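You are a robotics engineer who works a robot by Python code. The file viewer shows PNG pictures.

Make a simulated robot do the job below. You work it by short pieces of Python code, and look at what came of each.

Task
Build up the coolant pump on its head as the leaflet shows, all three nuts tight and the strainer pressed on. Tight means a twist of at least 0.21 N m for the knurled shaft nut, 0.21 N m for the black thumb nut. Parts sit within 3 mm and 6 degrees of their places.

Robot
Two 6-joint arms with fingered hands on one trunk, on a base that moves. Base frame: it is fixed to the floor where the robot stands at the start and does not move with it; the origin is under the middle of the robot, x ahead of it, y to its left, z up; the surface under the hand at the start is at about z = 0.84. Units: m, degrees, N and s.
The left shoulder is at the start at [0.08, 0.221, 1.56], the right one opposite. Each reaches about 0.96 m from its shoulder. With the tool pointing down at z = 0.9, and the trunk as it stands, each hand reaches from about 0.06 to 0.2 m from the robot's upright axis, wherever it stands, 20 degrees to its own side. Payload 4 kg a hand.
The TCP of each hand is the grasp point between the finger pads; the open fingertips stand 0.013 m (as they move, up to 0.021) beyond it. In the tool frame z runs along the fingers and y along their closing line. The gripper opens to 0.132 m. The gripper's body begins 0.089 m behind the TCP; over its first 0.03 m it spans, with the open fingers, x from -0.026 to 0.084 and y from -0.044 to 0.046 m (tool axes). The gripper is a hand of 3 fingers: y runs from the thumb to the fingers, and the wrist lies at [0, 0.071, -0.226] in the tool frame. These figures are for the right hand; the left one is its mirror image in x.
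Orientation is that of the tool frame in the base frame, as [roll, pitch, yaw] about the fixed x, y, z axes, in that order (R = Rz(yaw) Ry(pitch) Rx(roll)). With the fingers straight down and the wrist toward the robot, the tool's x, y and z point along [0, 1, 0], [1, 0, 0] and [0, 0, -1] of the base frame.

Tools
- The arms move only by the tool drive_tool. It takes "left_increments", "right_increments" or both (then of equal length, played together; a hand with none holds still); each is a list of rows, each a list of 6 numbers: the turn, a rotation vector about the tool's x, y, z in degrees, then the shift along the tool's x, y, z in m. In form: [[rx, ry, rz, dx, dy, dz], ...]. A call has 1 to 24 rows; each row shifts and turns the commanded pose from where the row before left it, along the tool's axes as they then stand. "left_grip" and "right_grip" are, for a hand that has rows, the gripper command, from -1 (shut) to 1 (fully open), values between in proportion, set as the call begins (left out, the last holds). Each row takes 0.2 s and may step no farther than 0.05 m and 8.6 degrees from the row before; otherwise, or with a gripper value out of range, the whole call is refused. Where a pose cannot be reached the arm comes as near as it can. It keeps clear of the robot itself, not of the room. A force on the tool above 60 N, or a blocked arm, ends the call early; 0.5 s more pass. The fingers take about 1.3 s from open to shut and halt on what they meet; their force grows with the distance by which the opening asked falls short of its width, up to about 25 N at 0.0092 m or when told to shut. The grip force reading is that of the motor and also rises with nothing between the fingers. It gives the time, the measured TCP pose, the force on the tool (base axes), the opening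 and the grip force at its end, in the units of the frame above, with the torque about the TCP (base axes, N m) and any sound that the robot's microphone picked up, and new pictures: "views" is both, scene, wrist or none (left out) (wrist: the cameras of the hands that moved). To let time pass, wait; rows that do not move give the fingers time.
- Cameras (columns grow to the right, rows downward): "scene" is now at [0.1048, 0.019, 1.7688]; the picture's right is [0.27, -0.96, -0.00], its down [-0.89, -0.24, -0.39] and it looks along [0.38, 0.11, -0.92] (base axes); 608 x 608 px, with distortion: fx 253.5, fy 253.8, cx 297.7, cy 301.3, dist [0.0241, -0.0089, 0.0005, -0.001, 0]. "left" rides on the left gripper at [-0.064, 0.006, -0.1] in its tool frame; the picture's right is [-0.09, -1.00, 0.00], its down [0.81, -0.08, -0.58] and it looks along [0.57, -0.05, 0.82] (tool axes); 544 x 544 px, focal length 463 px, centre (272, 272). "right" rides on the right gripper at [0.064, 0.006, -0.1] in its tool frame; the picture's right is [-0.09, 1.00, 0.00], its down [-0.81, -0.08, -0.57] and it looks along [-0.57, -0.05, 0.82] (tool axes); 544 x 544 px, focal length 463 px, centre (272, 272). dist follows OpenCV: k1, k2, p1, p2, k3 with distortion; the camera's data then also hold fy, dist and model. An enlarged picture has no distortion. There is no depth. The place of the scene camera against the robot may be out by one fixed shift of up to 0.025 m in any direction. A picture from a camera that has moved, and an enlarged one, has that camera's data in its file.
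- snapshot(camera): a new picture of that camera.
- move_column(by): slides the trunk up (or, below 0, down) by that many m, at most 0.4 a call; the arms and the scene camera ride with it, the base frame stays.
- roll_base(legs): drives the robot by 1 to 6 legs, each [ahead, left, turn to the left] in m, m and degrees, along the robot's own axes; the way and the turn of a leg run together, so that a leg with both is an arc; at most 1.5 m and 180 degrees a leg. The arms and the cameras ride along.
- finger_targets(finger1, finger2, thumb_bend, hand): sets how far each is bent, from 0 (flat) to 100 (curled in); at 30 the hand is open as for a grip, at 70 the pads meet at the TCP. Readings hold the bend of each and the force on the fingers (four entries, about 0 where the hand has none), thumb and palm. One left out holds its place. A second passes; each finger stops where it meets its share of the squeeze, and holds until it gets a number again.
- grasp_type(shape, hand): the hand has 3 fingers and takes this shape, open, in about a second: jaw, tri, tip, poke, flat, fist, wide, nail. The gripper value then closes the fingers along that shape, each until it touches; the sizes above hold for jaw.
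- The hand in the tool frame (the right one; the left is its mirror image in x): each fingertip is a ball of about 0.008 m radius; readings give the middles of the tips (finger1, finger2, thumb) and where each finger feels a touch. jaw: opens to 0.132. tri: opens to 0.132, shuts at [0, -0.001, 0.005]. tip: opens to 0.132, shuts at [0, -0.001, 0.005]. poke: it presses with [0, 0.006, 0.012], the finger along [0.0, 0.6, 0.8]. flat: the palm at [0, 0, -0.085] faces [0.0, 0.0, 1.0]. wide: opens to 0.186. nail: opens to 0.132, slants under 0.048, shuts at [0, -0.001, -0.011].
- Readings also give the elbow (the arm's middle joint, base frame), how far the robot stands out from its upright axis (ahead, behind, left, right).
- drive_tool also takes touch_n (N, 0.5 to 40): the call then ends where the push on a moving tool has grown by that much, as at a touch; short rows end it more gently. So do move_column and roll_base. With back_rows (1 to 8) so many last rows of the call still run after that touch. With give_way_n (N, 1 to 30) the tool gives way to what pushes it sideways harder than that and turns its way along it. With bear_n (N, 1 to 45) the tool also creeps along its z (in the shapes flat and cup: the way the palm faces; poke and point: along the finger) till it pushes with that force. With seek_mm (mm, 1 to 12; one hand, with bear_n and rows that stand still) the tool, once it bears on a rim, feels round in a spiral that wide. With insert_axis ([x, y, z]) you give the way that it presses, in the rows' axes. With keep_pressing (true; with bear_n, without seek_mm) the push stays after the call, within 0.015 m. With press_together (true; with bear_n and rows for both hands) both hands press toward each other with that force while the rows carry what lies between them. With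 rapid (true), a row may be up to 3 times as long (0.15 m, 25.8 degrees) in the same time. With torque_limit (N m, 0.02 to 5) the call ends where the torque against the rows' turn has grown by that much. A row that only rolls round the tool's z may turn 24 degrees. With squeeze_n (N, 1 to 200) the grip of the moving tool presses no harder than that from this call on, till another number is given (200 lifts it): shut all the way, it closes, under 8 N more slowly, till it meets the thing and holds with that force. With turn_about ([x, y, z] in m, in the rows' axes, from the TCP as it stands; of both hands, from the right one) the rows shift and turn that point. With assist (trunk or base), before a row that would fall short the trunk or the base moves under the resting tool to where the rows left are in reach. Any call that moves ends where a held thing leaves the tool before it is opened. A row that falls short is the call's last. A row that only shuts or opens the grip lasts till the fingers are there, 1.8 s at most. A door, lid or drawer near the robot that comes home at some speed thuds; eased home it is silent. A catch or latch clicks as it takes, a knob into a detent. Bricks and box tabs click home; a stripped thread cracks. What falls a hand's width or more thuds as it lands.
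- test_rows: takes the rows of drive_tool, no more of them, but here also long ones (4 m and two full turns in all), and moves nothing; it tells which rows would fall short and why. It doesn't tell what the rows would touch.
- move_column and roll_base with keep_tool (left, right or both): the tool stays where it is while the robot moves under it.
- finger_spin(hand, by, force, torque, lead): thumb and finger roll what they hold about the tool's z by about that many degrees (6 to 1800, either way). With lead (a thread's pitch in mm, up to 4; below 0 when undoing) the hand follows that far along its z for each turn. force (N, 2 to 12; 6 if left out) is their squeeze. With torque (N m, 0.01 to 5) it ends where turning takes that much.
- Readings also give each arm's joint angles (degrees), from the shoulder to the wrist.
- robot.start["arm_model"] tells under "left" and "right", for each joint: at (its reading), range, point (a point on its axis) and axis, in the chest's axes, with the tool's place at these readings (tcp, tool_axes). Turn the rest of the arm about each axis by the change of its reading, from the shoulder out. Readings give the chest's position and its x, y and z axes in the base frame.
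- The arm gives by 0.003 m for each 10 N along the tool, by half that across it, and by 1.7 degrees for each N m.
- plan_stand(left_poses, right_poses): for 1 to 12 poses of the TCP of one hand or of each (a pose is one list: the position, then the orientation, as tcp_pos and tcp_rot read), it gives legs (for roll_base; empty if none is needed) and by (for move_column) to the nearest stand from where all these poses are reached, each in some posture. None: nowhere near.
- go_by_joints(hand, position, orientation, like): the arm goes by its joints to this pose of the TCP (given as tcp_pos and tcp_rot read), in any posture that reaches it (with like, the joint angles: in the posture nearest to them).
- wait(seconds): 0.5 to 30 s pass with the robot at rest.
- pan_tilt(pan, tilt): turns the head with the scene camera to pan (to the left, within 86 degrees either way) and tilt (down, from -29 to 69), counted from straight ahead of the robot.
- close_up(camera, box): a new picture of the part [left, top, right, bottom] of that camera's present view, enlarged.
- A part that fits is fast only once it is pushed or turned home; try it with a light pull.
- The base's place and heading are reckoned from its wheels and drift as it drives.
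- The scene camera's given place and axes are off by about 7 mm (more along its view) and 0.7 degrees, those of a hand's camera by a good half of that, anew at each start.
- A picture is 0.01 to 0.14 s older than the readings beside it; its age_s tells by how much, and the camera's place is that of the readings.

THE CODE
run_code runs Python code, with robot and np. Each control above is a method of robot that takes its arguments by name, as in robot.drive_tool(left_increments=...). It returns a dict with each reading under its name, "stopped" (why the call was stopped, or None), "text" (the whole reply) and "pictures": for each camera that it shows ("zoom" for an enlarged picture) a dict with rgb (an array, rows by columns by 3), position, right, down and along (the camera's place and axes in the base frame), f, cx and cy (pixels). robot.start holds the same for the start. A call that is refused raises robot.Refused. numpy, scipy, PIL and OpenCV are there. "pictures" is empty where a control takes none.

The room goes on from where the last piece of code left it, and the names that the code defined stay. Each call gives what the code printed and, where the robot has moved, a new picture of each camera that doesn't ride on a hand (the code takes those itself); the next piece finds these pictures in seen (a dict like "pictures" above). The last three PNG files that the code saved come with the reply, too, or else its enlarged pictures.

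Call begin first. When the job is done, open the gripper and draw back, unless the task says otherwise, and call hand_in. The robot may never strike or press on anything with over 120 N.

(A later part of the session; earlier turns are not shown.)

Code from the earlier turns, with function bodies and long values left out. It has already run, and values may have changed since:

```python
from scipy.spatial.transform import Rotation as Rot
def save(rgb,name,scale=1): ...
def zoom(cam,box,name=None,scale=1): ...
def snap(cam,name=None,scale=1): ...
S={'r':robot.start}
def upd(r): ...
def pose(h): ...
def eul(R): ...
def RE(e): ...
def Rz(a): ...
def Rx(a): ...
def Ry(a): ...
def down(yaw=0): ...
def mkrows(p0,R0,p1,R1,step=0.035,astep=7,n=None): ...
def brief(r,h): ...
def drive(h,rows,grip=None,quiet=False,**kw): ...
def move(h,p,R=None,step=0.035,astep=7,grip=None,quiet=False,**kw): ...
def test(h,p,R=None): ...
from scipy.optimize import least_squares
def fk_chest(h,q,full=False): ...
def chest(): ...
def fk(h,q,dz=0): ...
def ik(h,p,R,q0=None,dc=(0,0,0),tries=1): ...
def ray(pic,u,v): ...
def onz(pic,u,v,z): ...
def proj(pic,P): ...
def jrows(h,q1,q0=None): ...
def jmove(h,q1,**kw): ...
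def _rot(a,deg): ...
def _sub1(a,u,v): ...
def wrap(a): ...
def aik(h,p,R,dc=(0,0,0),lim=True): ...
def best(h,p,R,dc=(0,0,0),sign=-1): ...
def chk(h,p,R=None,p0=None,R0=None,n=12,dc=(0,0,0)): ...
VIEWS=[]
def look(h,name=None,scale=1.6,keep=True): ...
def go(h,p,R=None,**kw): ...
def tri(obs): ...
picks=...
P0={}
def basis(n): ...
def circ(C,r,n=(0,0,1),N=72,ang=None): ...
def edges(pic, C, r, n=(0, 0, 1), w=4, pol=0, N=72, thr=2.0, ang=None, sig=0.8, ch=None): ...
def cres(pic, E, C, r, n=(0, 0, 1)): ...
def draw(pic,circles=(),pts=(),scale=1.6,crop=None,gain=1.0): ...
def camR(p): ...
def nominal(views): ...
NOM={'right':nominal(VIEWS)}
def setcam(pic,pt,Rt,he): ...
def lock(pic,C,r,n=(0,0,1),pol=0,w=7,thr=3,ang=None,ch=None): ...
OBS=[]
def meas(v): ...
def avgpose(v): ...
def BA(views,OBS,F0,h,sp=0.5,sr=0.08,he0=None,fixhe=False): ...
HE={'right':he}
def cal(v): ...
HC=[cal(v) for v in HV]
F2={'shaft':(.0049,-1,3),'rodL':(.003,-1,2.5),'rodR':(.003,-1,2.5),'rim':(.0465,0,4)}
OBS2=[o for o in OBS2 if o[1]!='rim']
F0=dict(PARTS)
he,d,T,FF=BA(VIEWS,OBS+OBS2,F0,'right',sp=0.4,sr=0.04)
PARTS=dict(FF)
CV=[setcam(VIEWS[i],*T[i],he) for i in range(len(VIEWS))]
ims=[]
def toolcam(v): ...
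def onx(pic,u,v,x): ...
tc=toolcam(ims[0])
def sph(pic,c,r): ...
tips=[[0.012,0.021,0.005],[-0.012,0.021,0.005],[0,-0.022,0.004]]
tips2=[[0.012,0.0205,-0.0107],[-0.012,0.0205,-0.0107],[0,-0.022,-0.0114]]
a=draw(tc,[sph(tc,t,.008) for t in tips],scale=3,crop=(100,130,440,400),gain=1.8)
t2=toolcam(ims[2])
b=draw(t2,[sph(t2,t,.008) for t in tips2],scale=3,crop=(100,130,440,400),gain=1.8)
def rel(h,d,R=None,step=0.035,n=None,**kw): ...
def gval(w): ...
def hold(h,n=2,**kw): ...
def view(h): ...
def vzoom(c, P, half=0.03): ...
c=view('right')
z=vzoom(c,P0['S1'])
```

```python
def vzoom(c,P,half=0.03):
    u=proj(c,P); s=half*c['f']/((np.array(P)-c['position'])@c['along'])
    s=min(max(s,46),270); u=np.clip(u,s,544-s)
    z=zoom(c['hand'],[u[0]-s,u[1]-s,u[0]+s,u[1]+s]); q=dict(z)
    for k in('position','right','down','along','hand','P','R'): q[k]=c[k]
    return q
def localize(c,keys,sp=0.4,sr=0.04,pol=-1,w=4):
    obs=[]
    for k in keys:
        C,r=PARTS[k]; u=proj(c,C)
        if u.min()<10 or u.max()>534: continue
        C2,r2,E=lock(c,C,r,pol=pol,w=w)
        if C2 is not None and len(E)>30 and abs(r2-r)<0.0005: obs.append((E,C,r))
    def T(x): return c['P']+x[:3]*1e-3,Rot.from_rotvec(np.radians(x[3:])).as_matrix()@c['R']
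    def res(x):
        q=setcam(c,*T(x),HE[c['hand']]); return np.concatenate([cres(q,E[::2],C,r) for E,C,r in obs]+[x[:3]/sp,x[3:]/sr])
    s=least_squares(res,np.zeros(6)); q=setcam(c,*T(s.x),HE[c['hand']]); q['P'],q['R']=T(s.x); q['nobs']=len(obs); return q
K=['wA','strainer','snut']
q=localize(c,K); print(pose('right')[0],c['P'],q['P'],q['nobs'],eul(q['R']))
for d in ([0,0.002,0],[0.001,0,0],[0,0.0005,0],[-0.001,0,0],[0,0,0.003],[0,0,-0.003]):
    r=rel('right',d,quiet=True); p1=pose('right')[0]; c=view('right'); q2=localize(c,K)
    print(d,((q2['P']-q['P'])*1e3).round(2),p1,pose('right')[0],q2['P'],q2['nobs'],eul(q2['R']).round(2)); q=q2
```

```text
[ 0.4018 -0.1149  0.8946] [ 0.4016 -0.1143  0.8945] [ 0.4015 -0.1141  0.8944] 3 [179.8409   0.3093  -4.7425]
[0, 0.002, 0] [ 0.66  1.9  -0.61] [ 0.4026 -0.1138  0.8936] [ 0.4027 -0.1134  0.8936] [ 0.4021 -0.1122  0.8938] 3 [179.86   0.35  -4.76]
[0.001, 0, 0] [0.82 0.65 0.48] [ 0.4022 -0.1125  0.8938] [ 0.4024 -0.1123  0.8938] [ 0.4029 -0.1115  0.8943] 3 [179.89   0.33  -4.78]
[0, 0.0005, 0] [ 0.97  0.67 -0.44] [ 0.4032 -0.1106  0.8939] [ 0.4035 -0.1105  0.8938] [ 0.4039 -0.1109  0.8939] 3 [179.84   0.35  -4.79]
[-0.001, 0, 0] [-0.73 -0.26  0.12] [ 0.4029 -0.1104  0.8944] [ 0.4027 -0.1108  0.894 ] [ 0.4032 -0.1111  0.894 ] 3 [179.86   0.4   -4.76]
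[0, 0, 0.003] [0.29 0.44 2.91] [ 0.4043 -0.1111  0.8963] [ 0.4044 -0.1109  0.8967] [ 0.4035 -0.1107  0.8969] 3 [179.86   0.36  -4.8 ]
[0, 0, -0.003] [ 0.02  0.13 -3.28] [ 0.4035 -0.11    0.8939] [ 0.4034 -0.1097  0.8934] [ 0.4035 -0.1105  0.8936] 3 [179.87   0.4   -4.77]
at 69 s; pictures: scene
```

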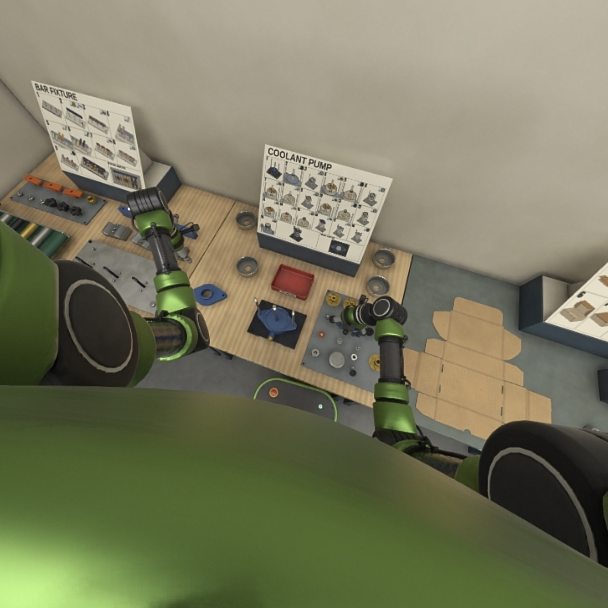

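```python
def fing(h): 
    r=S['r']; print({k:r[k] for k in r if k.startswith(h) and any(s in k for s in('finger','bend','touch','feel'))})
tgt=P0['S1']-0.0018*down(-95)[:,1]
d=tgt-q['P']; d[2]=0.868-q['P'][2]
r=rel('right',d,R=down(-95),step=0.015)
r=rel('right',[0,0,-0.014],step=0.001,touch_n=2.0); print(r['text'])
c=view('right'); print(c['P']); save(draw(c,[(P0['S1'],.0103)],gain=1.6),'v1.png')
```

```text
right t 69.6 pos [0.4029, -0.1092, 0.8683] rot [180.0, 0.1, -5.3] F [-0.1, 0.5, 0.0] T [-0.01, 0.0, 0.0] w 0.0363 gf 0.1 stop None {}
right t 71.9 pos [0.4026, -0.1096, 0.8622] rot [180.0, 0.1, -5.3] F [-0.9, 0.5, 1.2] T [-0.01, -0.01, 0.0] w 0.0361 gf 0.1 stop stopped in row 9 (right hand): the force on the tool changed by as much as was asked; the commanded pose now lies on the row's line, as far along as the tool got {}
time_s: 71.9
left_tcp_pos: [0.5151, 0.5251, 1.0336]
left_tcp_rot: [145.9, -0.1, 124.8]
left_contact_force: [-0.2, 0.9, -0.5]
left_wrist_torque: [0.0, 0.02, 0.02]
left_gripper_width: 0.1317
left_gripper_force: 0.0
left_shape: jaw
left_bend: [30.0, 30.0, 30.0]
left_finger forces: [0.0, 0.0, 0.0, 0.0, 0.0, 0.1]
left_fingertips: [[-0.0128, 0.0736, 0.005], [0.0119, 0.0741, 0.0051], [0.0001, -0.0747, 0.0037]]
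left_joint angles: [35.1, 13.0, 0.0, 93.0, -0.1, -111.8, -0.3]
left_elbow: [0.1811, 0.2921, 1.2051]
right_tcp_pos: [0.4026, -0.1096, 0.8622]
right_tcp_rot: [180.0, 0.1, -5.3]
right_contact_force: [-0.9, 0.5, 1.2]
right_wrist_torque: [-0.01, -0.01, 0.0]
right_gripper_width: 0.0361
right_gripper_force: 0.1
right_shape: tip
right_bend: [59.0, 59.0, 59.0]
right_finger forces: [0.4, 0.6, 0.1, 0.1, 0.0, 0.0]
right_fingertips: [[0.0125, 0.0266, 0.0046], [-0.0111, 0.0257, 0.0045], [0.0002, -0.0269, 0.0038]]
right_touch: [[0.0106, 0.0245, 0.0152], [-0.0113, 0.0251, 0.0152], -]
right_joint angles: [-7.2, -7.8, 0.0, 88.2, 40.6, -74.5, 93.2]
right_elbow: [0.0671, -0.2252, 1.1836]
right joints allow a turn about the tool's z of: [60.0, -80.0]
trunk travel left (down, up): [-0.813, 0.027]
robot x, y, heading: [-0.0041, -0.0009, 0.0]
stands out: [0.588, 0.29, 0.585, 0.3]
chest position: [0.0029, 0.0017, 1.5599]
chest axes: [[1.0, 0.0, -0.0017], [0.0, 1.0, -0.0008], [0.0017, 0.0008, 1.0]]
head pan, tilt: [15.4, 66.7]
stopped in row 9 (right hand): the force on the tool changed by as much as was asked; the commanded pose now lies on the row's line, as far along as the tool got
[ 0.403  -0.11    0.8617]
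at 72 s; pictures: scene, v1.png
```

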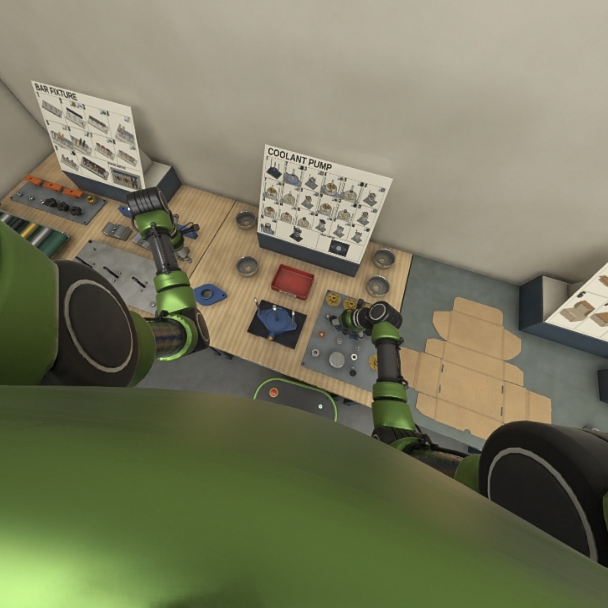

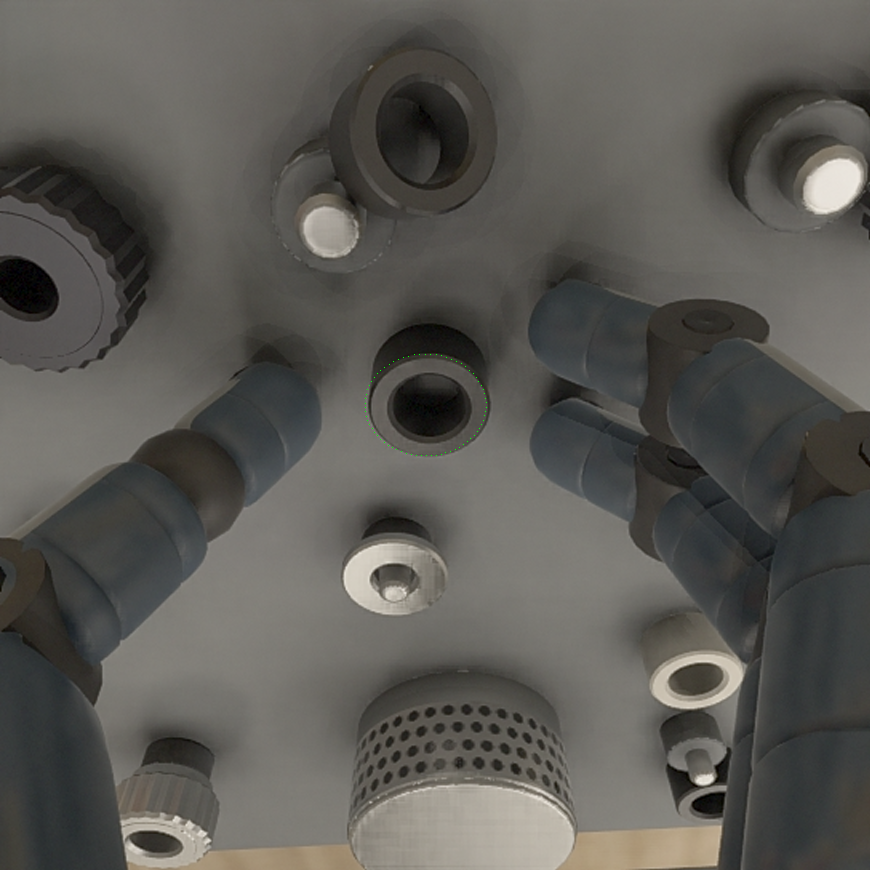

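```python
r=hold('right',2,grip=-1,squeeze_n=7); fing('right')
r=hold('right',3); fing('right')
c=view('right'); z=vzoom(c,P0['S1'],0.025); save(np.hstack([draw(c,[(P0['S1'],.0103)],gain=1.6),draw(z,[(P0['S1'],.0103)],gain=1.8)]),'v1.png')
```

```text
right t 74.1 pos [0.4025, -0.1097, 0.8619] rot [180.0, 0.1, -5.3] F [0.0, 1.2, 0.9] T [0.02, -0.01, -0.01] w 0.0134 gf 7.1 stop None {}
{'right_bend': [67.0, 67.0, 65.0], 'right_finger forces': [3.1, 3.0, 0.1, 0.0, 5.8, 0.1], 'right_fingertips': [[0.0117, 0.0132, 0.0057], [-0.0124, 0.0128, 0.0049], [0.0002, -0.0156, 0.0024]], 'right_touch': [[0.0076, 0.0087, 0.0065], [-0.0087, 0.0085, 0.0051], [0.0006, -0.0096, 0.0032]]}
right t 74.8 pos [0.4025, -0.1098, 0.8619] rot [180.0, 0.1, -5.3] F [0.4, 0.4, -0.7] T [0.03, -0.01, -0.01] w 0.0143 gf 6.8 stop None {}
{'right_bend': [67.0, 67.0, 65.0], 'right_finger forces': [2.8, 3.1, 0.0, 0.0, 6.0, 0.0], 'right_fingertips': [[0.0117, 0.0132, 0.0057], [-0.0124, 0.0128, 0.0049], [0.0002, -0.0156, 0.0024]], 'right_touch': [[0.0068, 0.009, 0.005], [-0.0074, 0.0079, 0.0049], [0.0014, -0.0089, 0.004]]}
at 75 s; pictures: scene, v1.png
```

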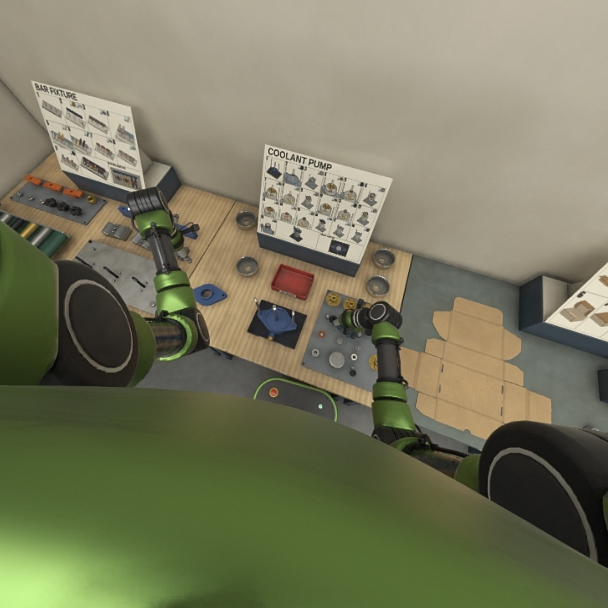

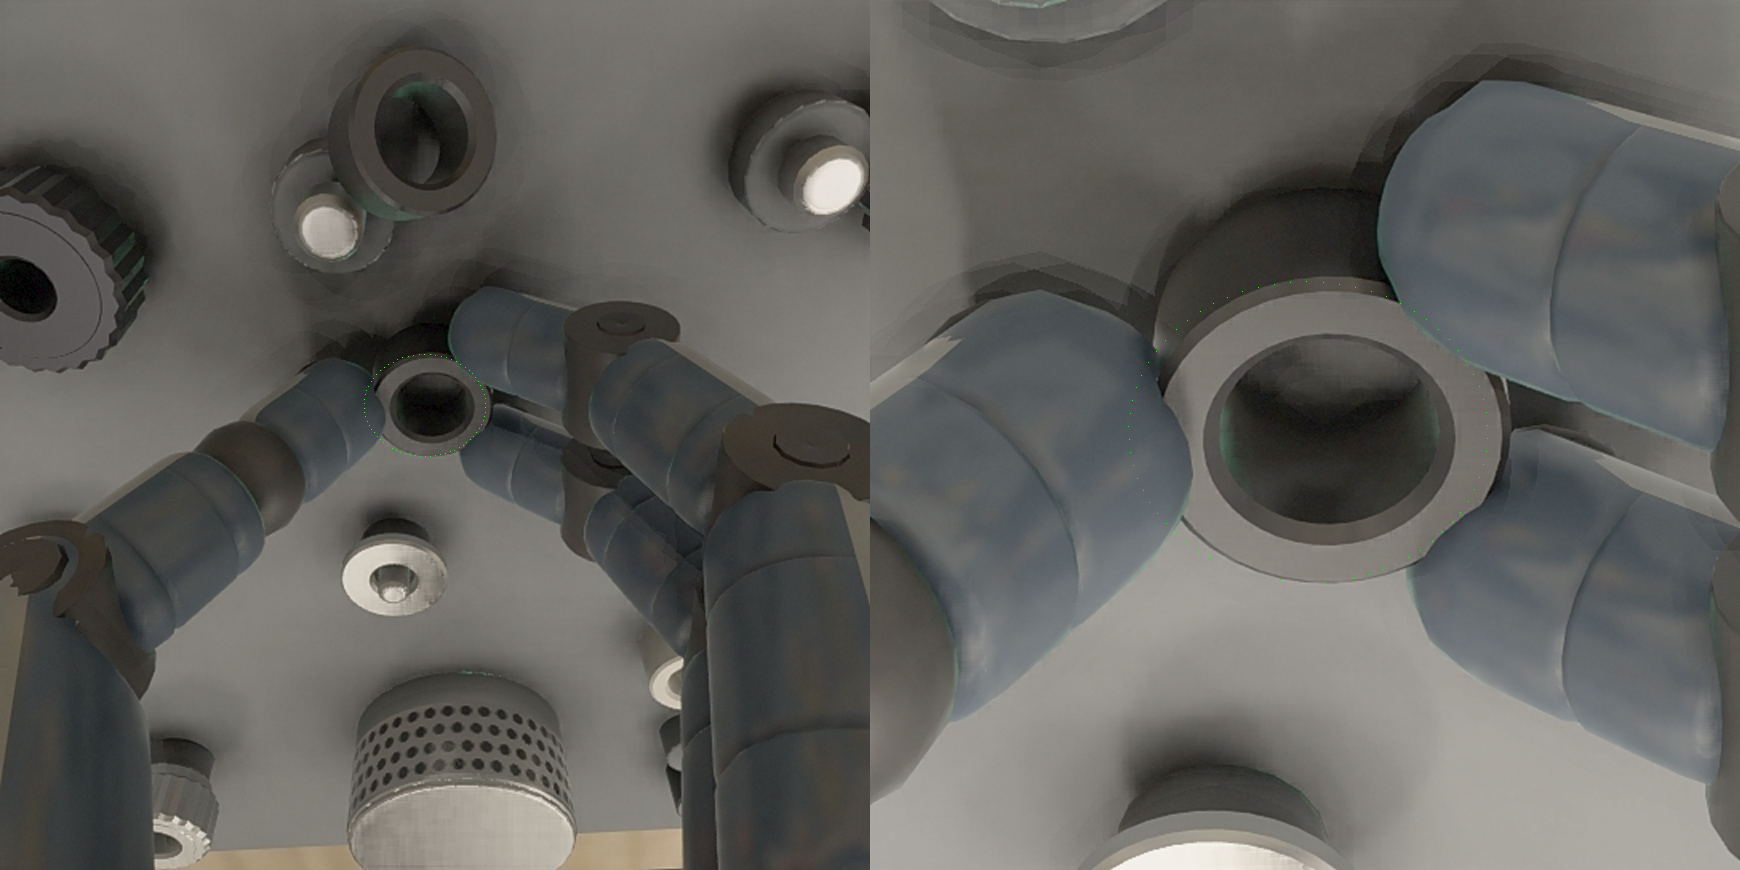

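```python
def fit3(pic,Es,C,n=(0,0,1),fixz=True):
    # Es: list of (E, r, dz) circles sharing one axis; fits centre and tilt
    C=np.array(C,float); a,b,n=basis(n)
    def un(x):
        nn=n+np.radians(x[3])*a+np.radians(x[4])*b; nn/=np.linalg.norm(nn); return C+(x[0]*a+x[1]*b+x[2]*n)*1e-3,nn
    def res(x):
        c,nn=un(x); return np.concatenate([cres(pic,E,c+dz*nn,r,nn) for E,r,dz in Es]+[[x[2]*(100 if fixz else .01)]])
    s=least_squares(res,np.zeros(5),loss='cauchy',f_scale=0.7); return un(s.x)+(float(np.median(np.abs(s.fun))),)
def tz(c,P=(0,0,0.005),half=0.022):
    z=vzoom(c,c['P']+c['R']@np.array(P),half); return toolcam(z)
t=toolcam(z); zt=z['P'][2]-0.859
C0,r0,E=lock(t,[0,0.001,zt],.0072,pol=1,w=8,thr=2); print(C0,r0,len(E)); print(fit3(t,[(E,r0,0)],C0))
r=rel('right',[0,0,0.008],step=0.002); fing('right')
r=rel('right',[0,0,0.03],step=0.008); fing('right')
c=view('right'); t=tz(c); C1,r1,E=lock(t,C0,r0,pol=1,w=8,thr=2); print(C1,r1,len(E)); print(fit3(t,[(E,r0,0)],C1,fixz=False))
save(np.hstack([draw(c,gain=1.6),draw(t,[(C0,r0)],E,gain=1.8)]),'v1.png')
```

```text
[0.0001 0.0021 0.0024] 0.0072393016809468615 72
(array([0.0001, 0.0021, 0.0024]), array([ 0.0015, -0.0189,  0.9998]), 0.08478952797995648)
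right t 76.8 pos [0.4025, -0.109, 0.8707] rot [180.0, 0.1, -5.3] F [0.4, 0.9, -0.5] T [-0.01, -0.01, 0.0] w 0.0143 gf 6.6 stop None {}
{'right_bend': [67.0, 67.0, 65.0], 'right_finger forces': [2.9, 3.1, 0.0, 0.0, 5.8, 0.1], 'right_fingertips': [[0.0117, 0.0132, 0.0057], [-0.0124, 0.0128, 0.0049], [0.0002, -0.0156, 0.0024]], 'right_touch': [[0.0074, 0.0079, 0.0047], [-0.0085, 0.008, 0.0052], [0.0013, -0.0083, 0.0042]]}
right t 78.0 pos [0.4025, -0.1082, 0.9006] rot [180.0, 0.1, -5.3] F [0.0, 0.2, -1.3] T [-0.02, -0.02, -0.03] w 0.0143 gf 7.2 stop None {}
{'right_bend': [67.0, 67.0, 65.0], 'right_finger forces': [2.9, 3.1, 0.0, 0.0, 5.8, 0.1], 'right_fingertips': [[0.0117, 0.0132, 0.0057], [-0.0124, 0.0128, 0.0049], [0.0002, -0.0156, 0.0024]], 'right_touch': [[0.0065, 0.0084, 0.005], [-0.0082, 0.0078, 0.0051], [0.0011, -0.0095, 0.0039]]}
[0.0001 0.0021 0.0024] 0.007243182913362543 71
(array([0.0001, 0.0022, 0.0023]), array([ 0.0023, -0.0194,  0.9998]), 0.10673465920879974)
at 79 s; pictures: scene, v1.png
```

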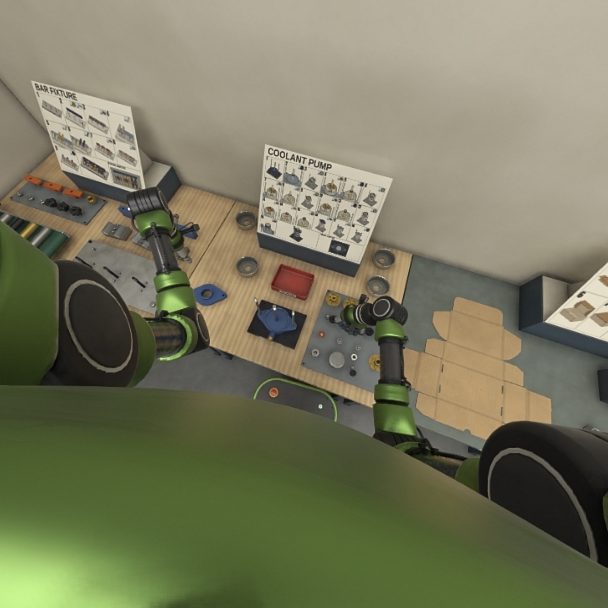

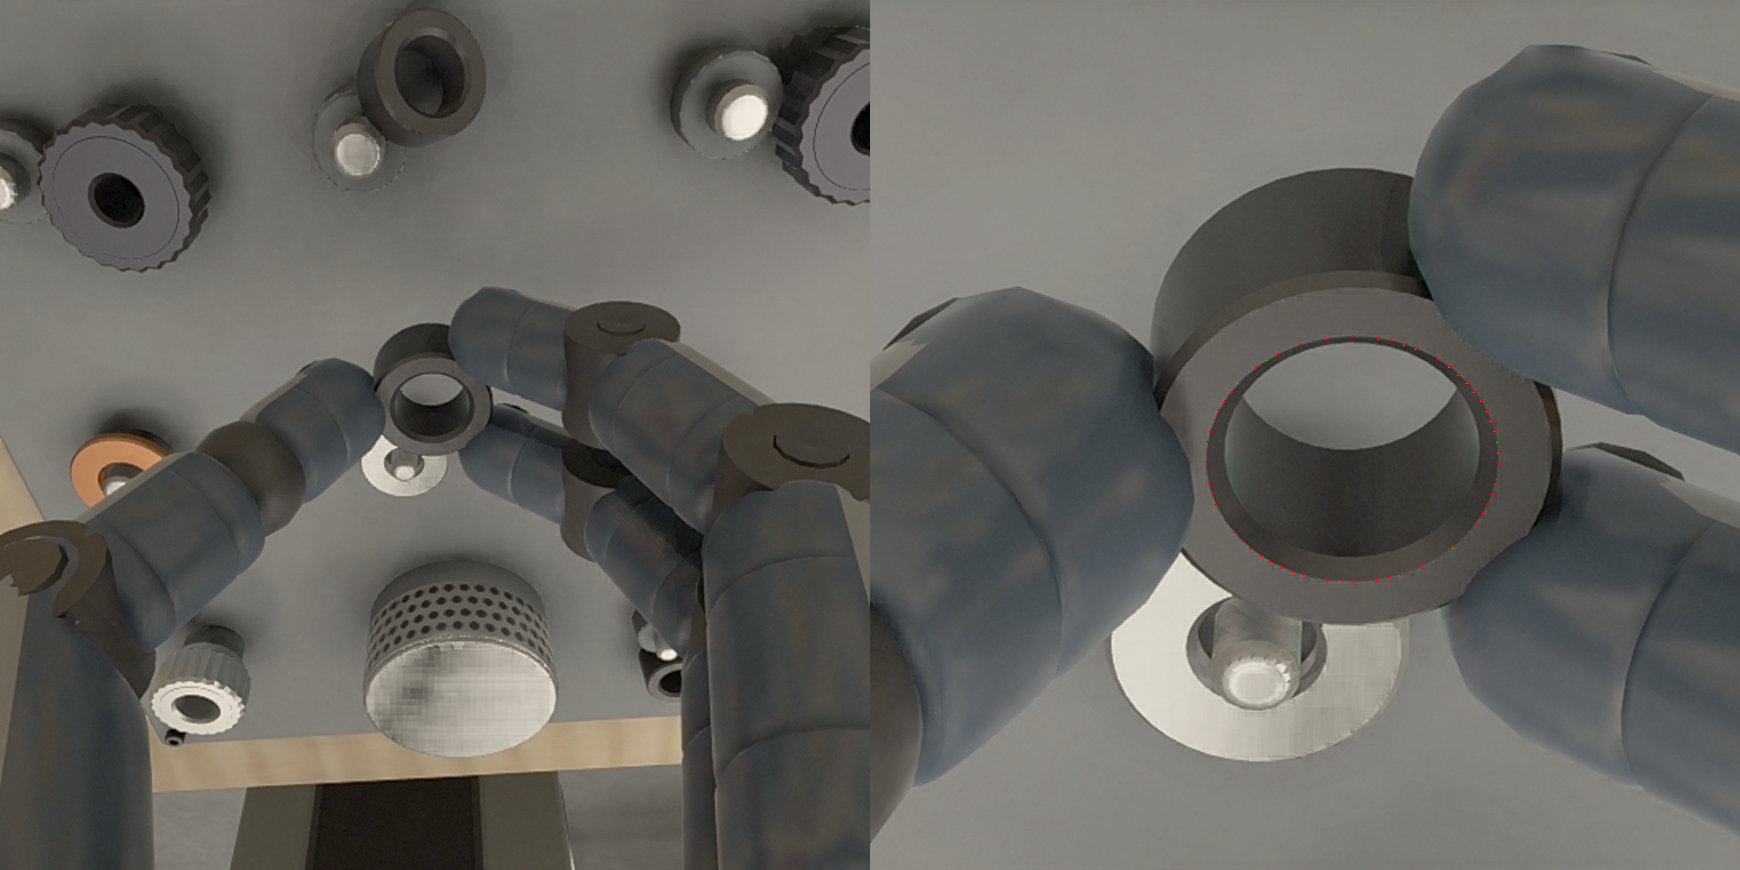

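```python
SH=PARTS['shaft'][0].copy()
def align_R(n_tool,yaw):
    # tool orientation that makes the held axis n_tool vertical
    n=np.array(n_tool,float); n/=np.linalg.norm(n); ax=np.cross(n,[0,0,1]); s=np.linalg.norm(ax)
    Q=np.eye(3) if s<1e-9 else Rot.from_rotvec(ax/s*np.arcsin(s)).as_matrix()
    return down(yaw)@Q
held=dict(C=C1,n=np.array([0.002,-0.019,1.]),h=0.0125)
Rg=align_R(held['n'],-50); print(Rg@held['n'])
go('right',[0.39,-0.08,1.075],down(-80),quiet=True)
go('right',np.r_[(SH-Rg@held['C'])[:2],1.066],Rg)
c=view('right'); z=vzoom(c,SH,0.03)
Cs,rs,E=lock(z,SH,.005,pol=-1,w=14); print(Cs,rs,len(E),'part',c['P']+c['R']@held['C'])
t=tz(c); print(lock(t,C0,r0,pol=1,w=8,thr=2)[:2])
save(np.hstack([draw(c,[PARTS[k] for k in('rim','shaft','rodL','rodR')],gain=1.6),draw(z,[PARTS['shaft']],E,gain=1.6)]),'v1.png')
```

```text
[-0.      0.     -1.0002]
right t 82.5 pos [0.3673, 0.1486, 1.0666] rot [179.1, 0.0, 39.5] F [0.3, 0.7, -0.3] T [-0.03, 0.02, 0.01] w 0.0143 gf 7.1 stop None {}
[0.3676 0.1438 1.0207] 0.00491551076995965 38 part [0.3693 0.1472 1.0636]
(array([0.0002, 0.0022, 0.0024]), np.float64(0.007242616948818508))
at 83 s; pictures: scene, v1.png
```

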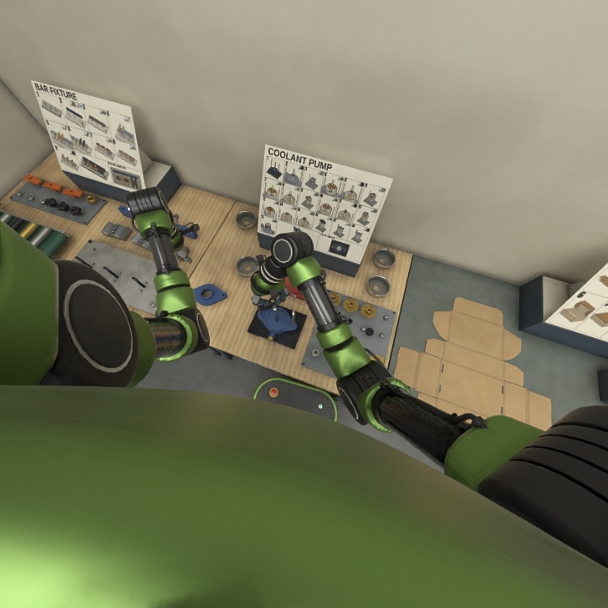

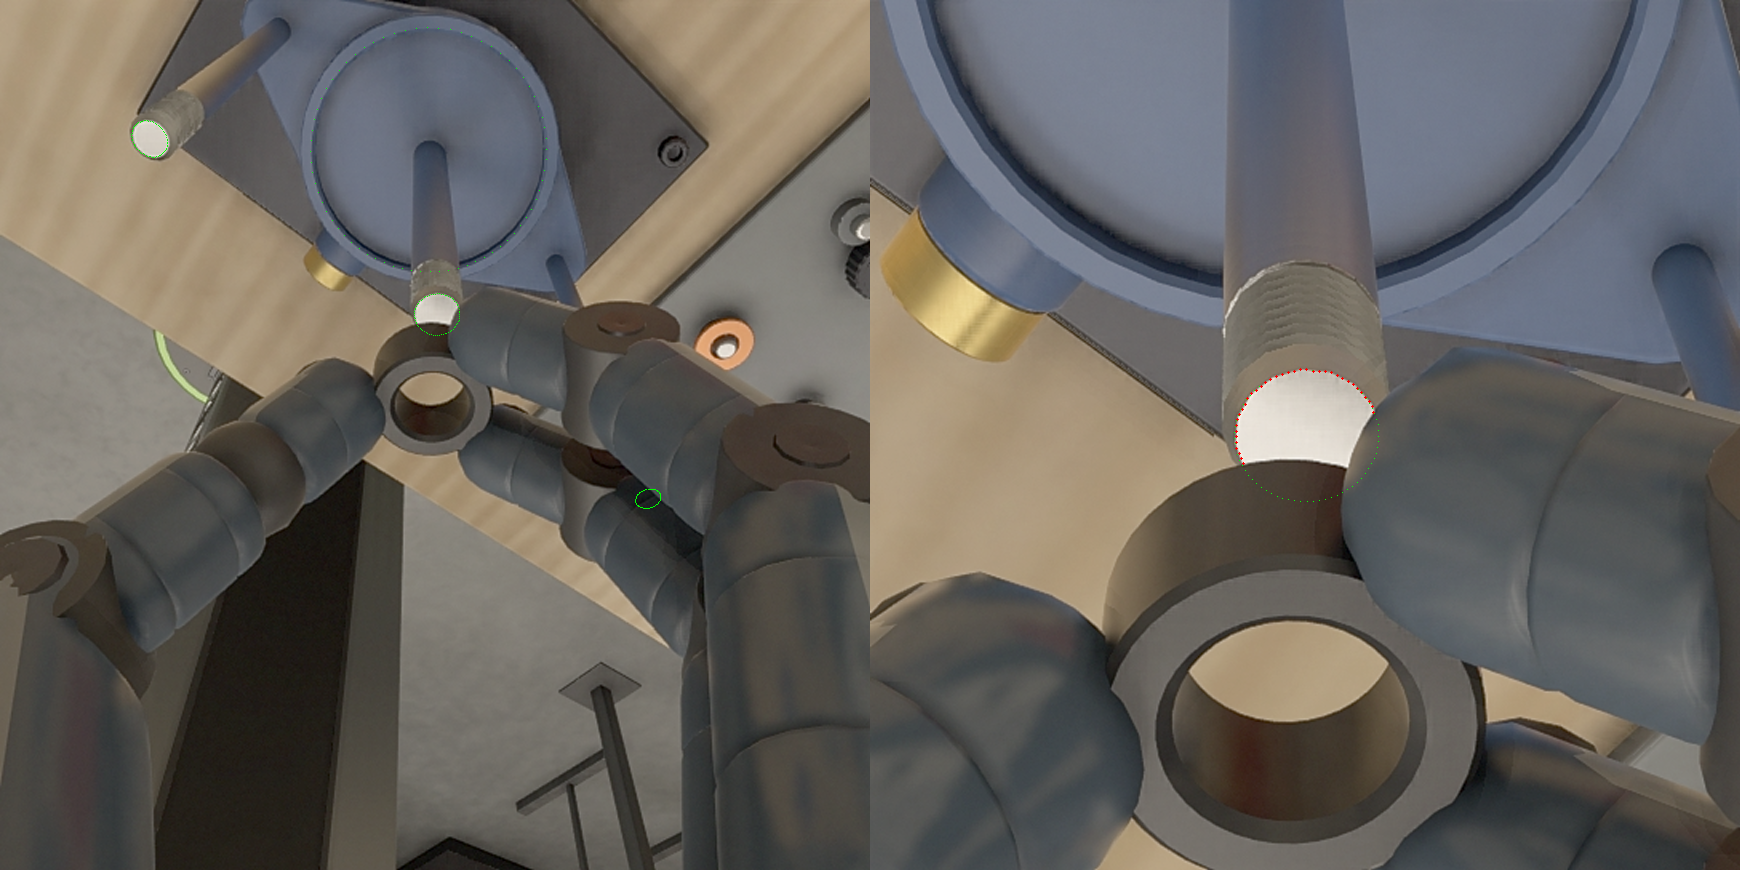

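```python
POL={'rim':1}
def localize(c,keys,sp=0.4,sr=0.04,w=4):
    obs=[];used=[]
    for k in keys:
        C,r=PARTS[k]; u=proj(c,C)
        if u.min()<6 or u.max()>538: continue
        C2,r2,E=lock(c,C,r,pol=POL.get(k,-1),w=w,thr=2)
        if C2 is not None and len(E)>36 and abs(r2-r)<max(0.00025,0.012*r) and np.linalg.norm(C2-C)<0.0025: obs.append((E,C,r)); used.append(k)
    def T(x): return c['P']+x[:3]*1e-3,Rot.from_rotvec(np.radians(x[3:])).as_matrix()@c['R']
    def res(x):
        q=setcam(c,*T(x),HE[c['hand']]); return np.concatenate([cres(q,E[::3],C,r) for E,C,r in obs]+[x[:3]/sp,x[3:]/sr])
    s=least_squares(res,np.zeros(6)); q=setcam(c,*T(s.x),HE[c['hand']]); q['P'],q['R']=T(s.x); q['used']=used; q['corr']=s.x[:3].round(2); return q
def servo(h,Pt,target,R,keys=(),tol=0.0004,ztol=0.001,n=5,gain=0.85,verbose=True):
    for i in range(n+1):
        c=localize(view(h),keys); e=np.array(target)-(c['P']+c['R']@np.array(Pt))
        ang=np.degrees(Rot.from_matrix(R@c['R'].T).magnitude())
        if verbose: print(' err mm',(e*1e3).round(2),'ang',round(ang,2),c['used'],c['corr'])
        if (np.linalg.norm(e[:2])<tol and abs(e[2])<ztol and ang<0.7) or i==n: return c
        Rn=R if ang>0.35 else c['R']
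        d=np.array(target)-Rn@np.array(Pt)-c['P']
        rows=mkrows(c['P'],c['R'],c['P']+d*(gain if np.linalg.norm(d)<0.003 else 1),Rn,step=0.008)
        r=drive(h,rows,quiet=True,touch_n=6)
        if r['stopped']: brief(r,h); return view(h)
HK=['rodL','rodR','rim','orange','shaft']
Pb=held['C']+held['n']*held['h']
c=servo('right',Pb,SH+[0,0,0.004],Rg,HK)
r=rel('right',[0,0,-0.016],step=0.001,touch_n=3); fing('right')
c=view('right'); t=tz(c)
save(np.hstack([draw(c,[PARTS[k] for k in('rim','shaft','rodL','rodR')],gain=1.6),draw(t,[(C0,r0)],gain=1.6)]),'v1.png')
```

```text
err mm [ -1.7   -3.44 -26.62] ang 0.52 ['rodL', 'rim', 'orange', 'shaft'] [-0.04  0.04  0.25]
 err mm [-0.6   0.57  0.7 ] ang 0.42 ['rodL', 'rim', 'orange'] [-0.66  0.31 -0.16]
 err mm [ 0.57 -0.19  0.14] ang 0.16 ['rodL', 'rim', 'orange'] [-0.25  0.73 -0.43]
 err mm [ 0.51 -0.12  0.1 ] ang 0.15 ['rodL', 'rim', 'orange'] [-0.3   0.71 -0.39]
 err mm [-0.33  0.67 -0.4 ] ang 0.1 ['rodL', 'rim', 'orange'] [-0.24 -0.58 -0.48]
 err mm [-0.49 -0.18  0.28] ang 0.09 ['rodL', 'rim', 'orange'] [-0.29  0.09 -0.6 ]
right t 93.5 pos [0.3671, 0.1446, 1.0238] rot [179.0, 0.1, 40.0] F [-0.4, 0.4, 0.2] T [0.02, 0.0, 0.03] w 0.0129 gf 6.8 stop None {}
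{'right_bend': [67.0, 67.0, 65.0], 'right_finger forces': [3.5, 2.9, 0.0, 0.0, 6.4, 0.1], 'right_fingertips': [[0.0117, 0.0132, 0.0057], [-0.0124, 0.0128, 0.0049], [0.0004, -0.0154, 0.004]], 'right_touch': [[0.0075, 0.0083, 0.005], [-0.0069, 0.0082, 0.005], [0.0011, -0.0094, 0.004]]}
at 94 s; pictures: scene, v1.png
```

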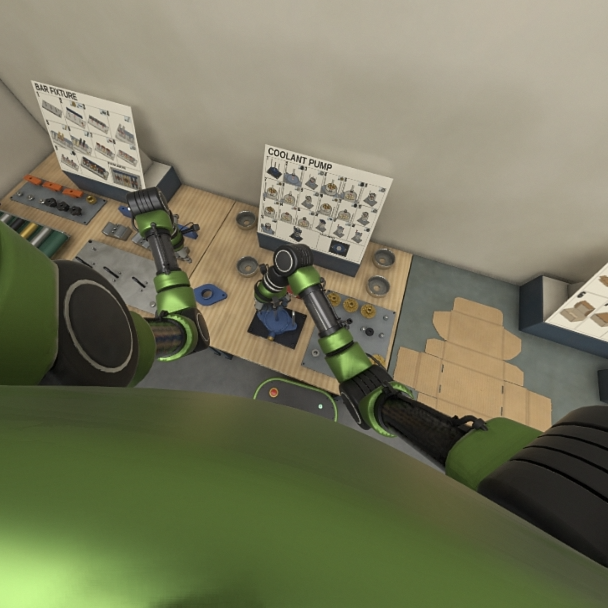

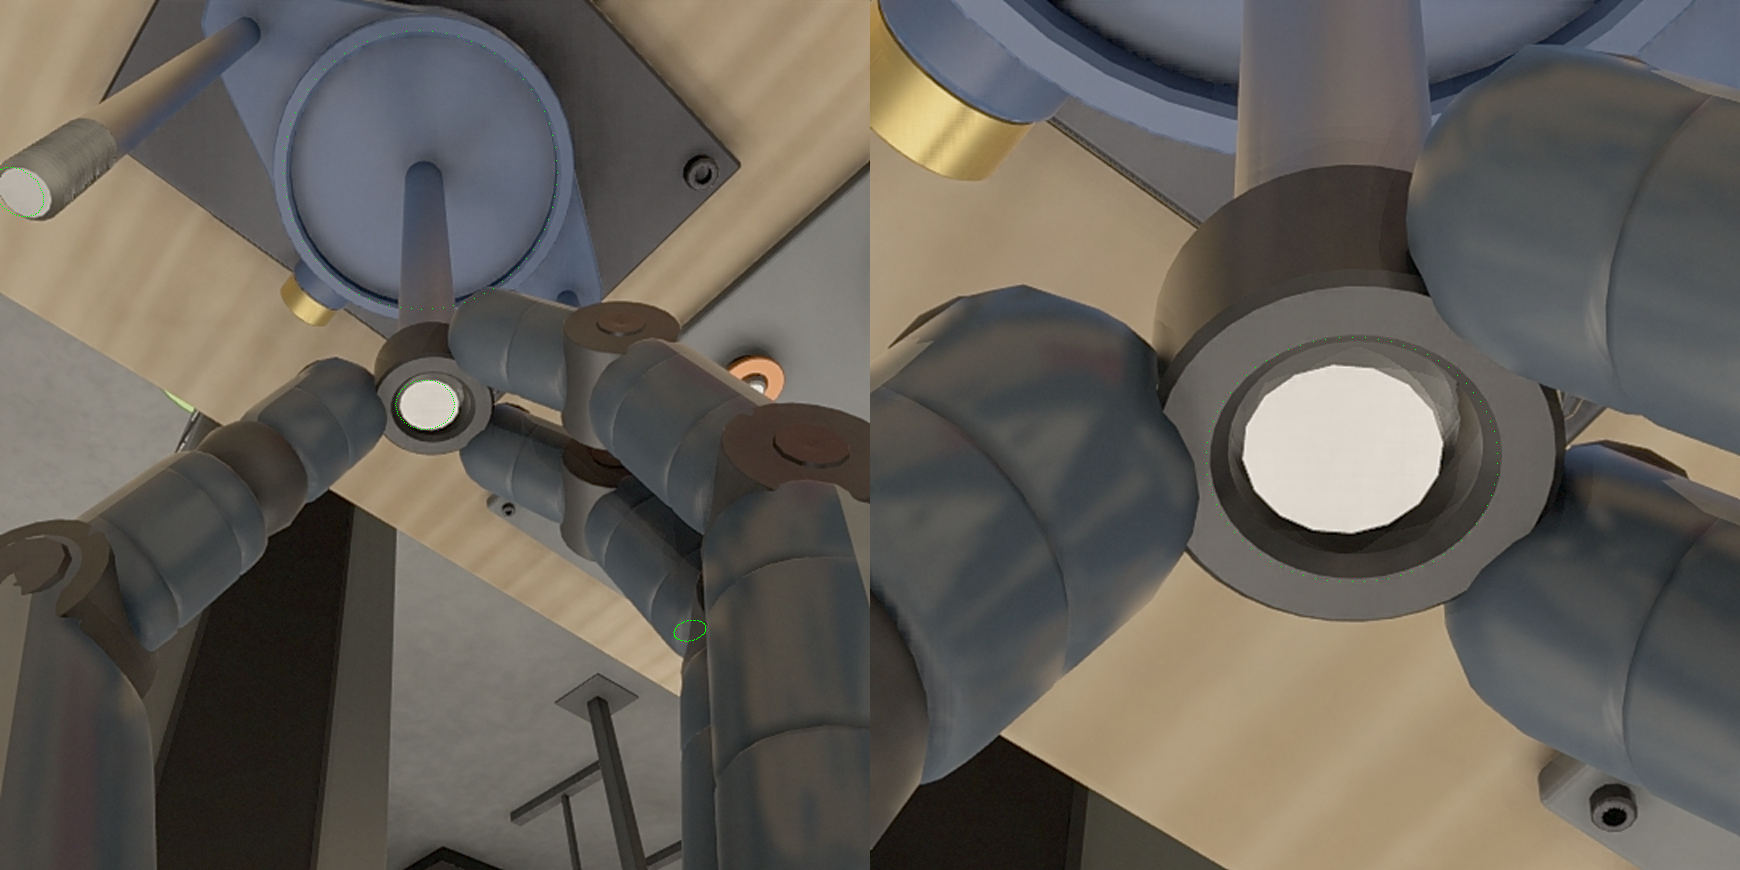

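```python
def slide(h,Pt,xy,z_tcp,R,seg=0.018,touch=4,keys=(),step=0.003):
    while True:
        c=localize(view(h),keys) if keys else view(h)
        dz=z_tcp-c['P'][2]
        if dz>-0.001: return c
        e=np.array(xy)[:2]-(c['P']+c['R']@np.array(Pt))[:2]; F=np.array(S['r'][h+'_contact_force'])
        print('  z',round(c['P'][2],4),'exy',(e*1e3).round(2),'F',F)
        rows=mkrows(c['P'],c['R'],c['P']+np.r_[0.6*e,max(dz,-seg)],c['R'],step=step)
        r=drive(h,rows,quiet=True,touch_n=touch)
        if r['stopped']: brief(r,h); fing(h); return view(h)
c=slide('right',held['C'],SH,0.945,Rg,keys=['rim'])
save(draw(c,[PARTS[k] for k in('rim',)],gain=1.6),'v1.png'); zoom('scene',[235,255,315,335],'z1.png',1.3); fing('right')
```

```text
z 1.0244 exy [-0.5   0.48] F [-1.   0.4 -0.2]
  z 1.006 exy [-0.03  0.35] F [-0.3  0.2  0.2]
  z 0.9872 exy [0.12 0.16] F [ 0.1  0.5 -0.3]
  z 0.9685 exy [-0.12  0.04] F [-1.3  0.1  0.9]
  z 0.9514 exy [-0.42  0.46] F [-0.4  1.4  0. ]
{'right_bend': [67.0, 67.0, 66.0], 'right_finger forces': [3.7, 3.6, 0.1, 0.1, 6.0, 0.0], 'right_fingertips': [[0.0117, 0.0132, 0.0057], [-0.0124, 0.0128, 0.0049], [0.0004, -0.0154, 0.004]], 'right_touch': [[0.0082, 0.0084, 0.0048], [-0.0069, 0.0082, 0.0048], [0.0011, -0.0085, 0.0033]]}
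at 106 s; pictures: scene, v1.png, z1.png
```

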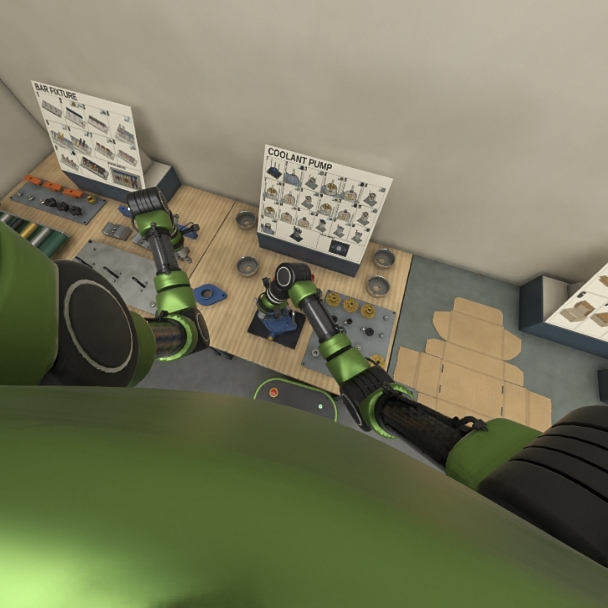

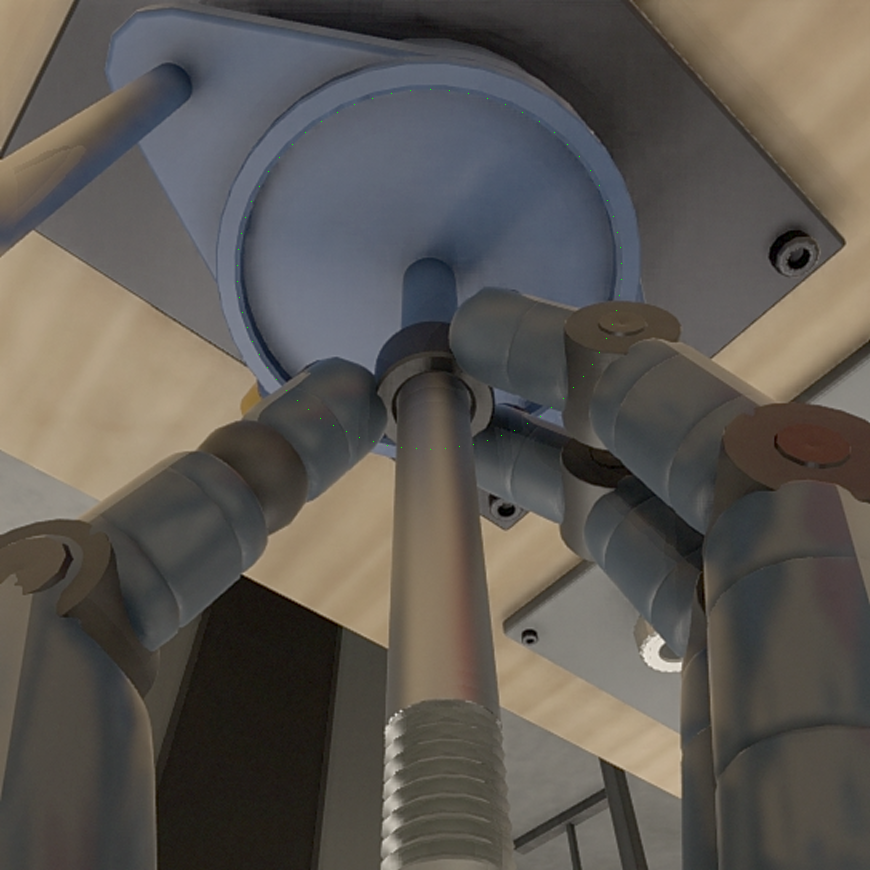

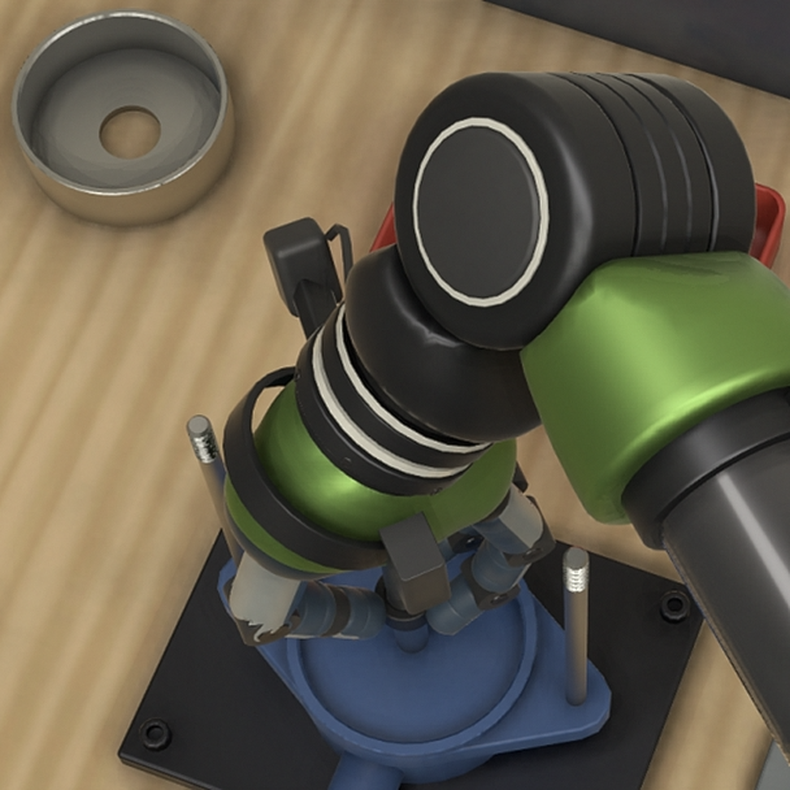

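```python
r=rel('right',[0,0,-0.016],step=0.001,touch_n=2.2); fing('right')
zp=view('right')['P'][2]; print(zp)
r=rel('right',[0,0,0.002])
r=hold('right',3,grip=gval(0.024)); print([l for l in r['text'].split('\n') if 'sound' in l or 'hear' in l]); fing('right')
c=view('right'); save(draw(c,[PARTS[k] for k in('rim',)],gain=1.6),'v1.png')
```

```text
right t 109.3 pos [0.3669, 0.1448, 0.9303] rot [179.0, 0.1, 40.0] F [-1.5, -0.3, 1.2] T [0.01, -0.05, 0.0] w 0.013 gf 6.8 stop None {}
{'right_bend': [67.0, 67.0, 66.0], 'right_finger forces': [3.8, 3.5, 0.0, 0.0, 5.8, 1.7], 'right_fingertips': [[0.0117, 0.0132, 0.0057], [-0.0124, 0.0128, 0.0049], [0.0004, -0.0154, 0.004]], 'right_touch': [[0.0086, 0.009, 0.0049], [-0.0075, 0.0093, 0.0051], [0.0012, -0.008, 0.0042]]}
0.9304854491382802
right t 110.7 pos [0.3665, 0.1458, 0.932] rot [179.0, 0.1, 40.0] F [1.2, -0.1, 0.2] T [0.0, 0.0, -0.02] w 0.013 gf 7.0 stop None {}
right t 112.2 pos [0.3665, 0.1456, 0.932] rot [179.0, 0.1, 40.0] F [0.1, -0.2, 0.2] T [-0.04, -0.03, 0.0] w 0.0235 gf 0.1 stop None {}
[]
{'right_bend': [63.0, 63.0, 63.0], 'right_finger forces': [0.0, 0.0, 0.0, 0.0, 0.0, 0.2], 'right_fingertips': [[0.0114, 0.0198, 0.0045], [-0.0121, 0.0194, 0.0046], [-0.0003, -0.021, 0.004]]}
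at 113 s; pictures: scene, v1.png
```

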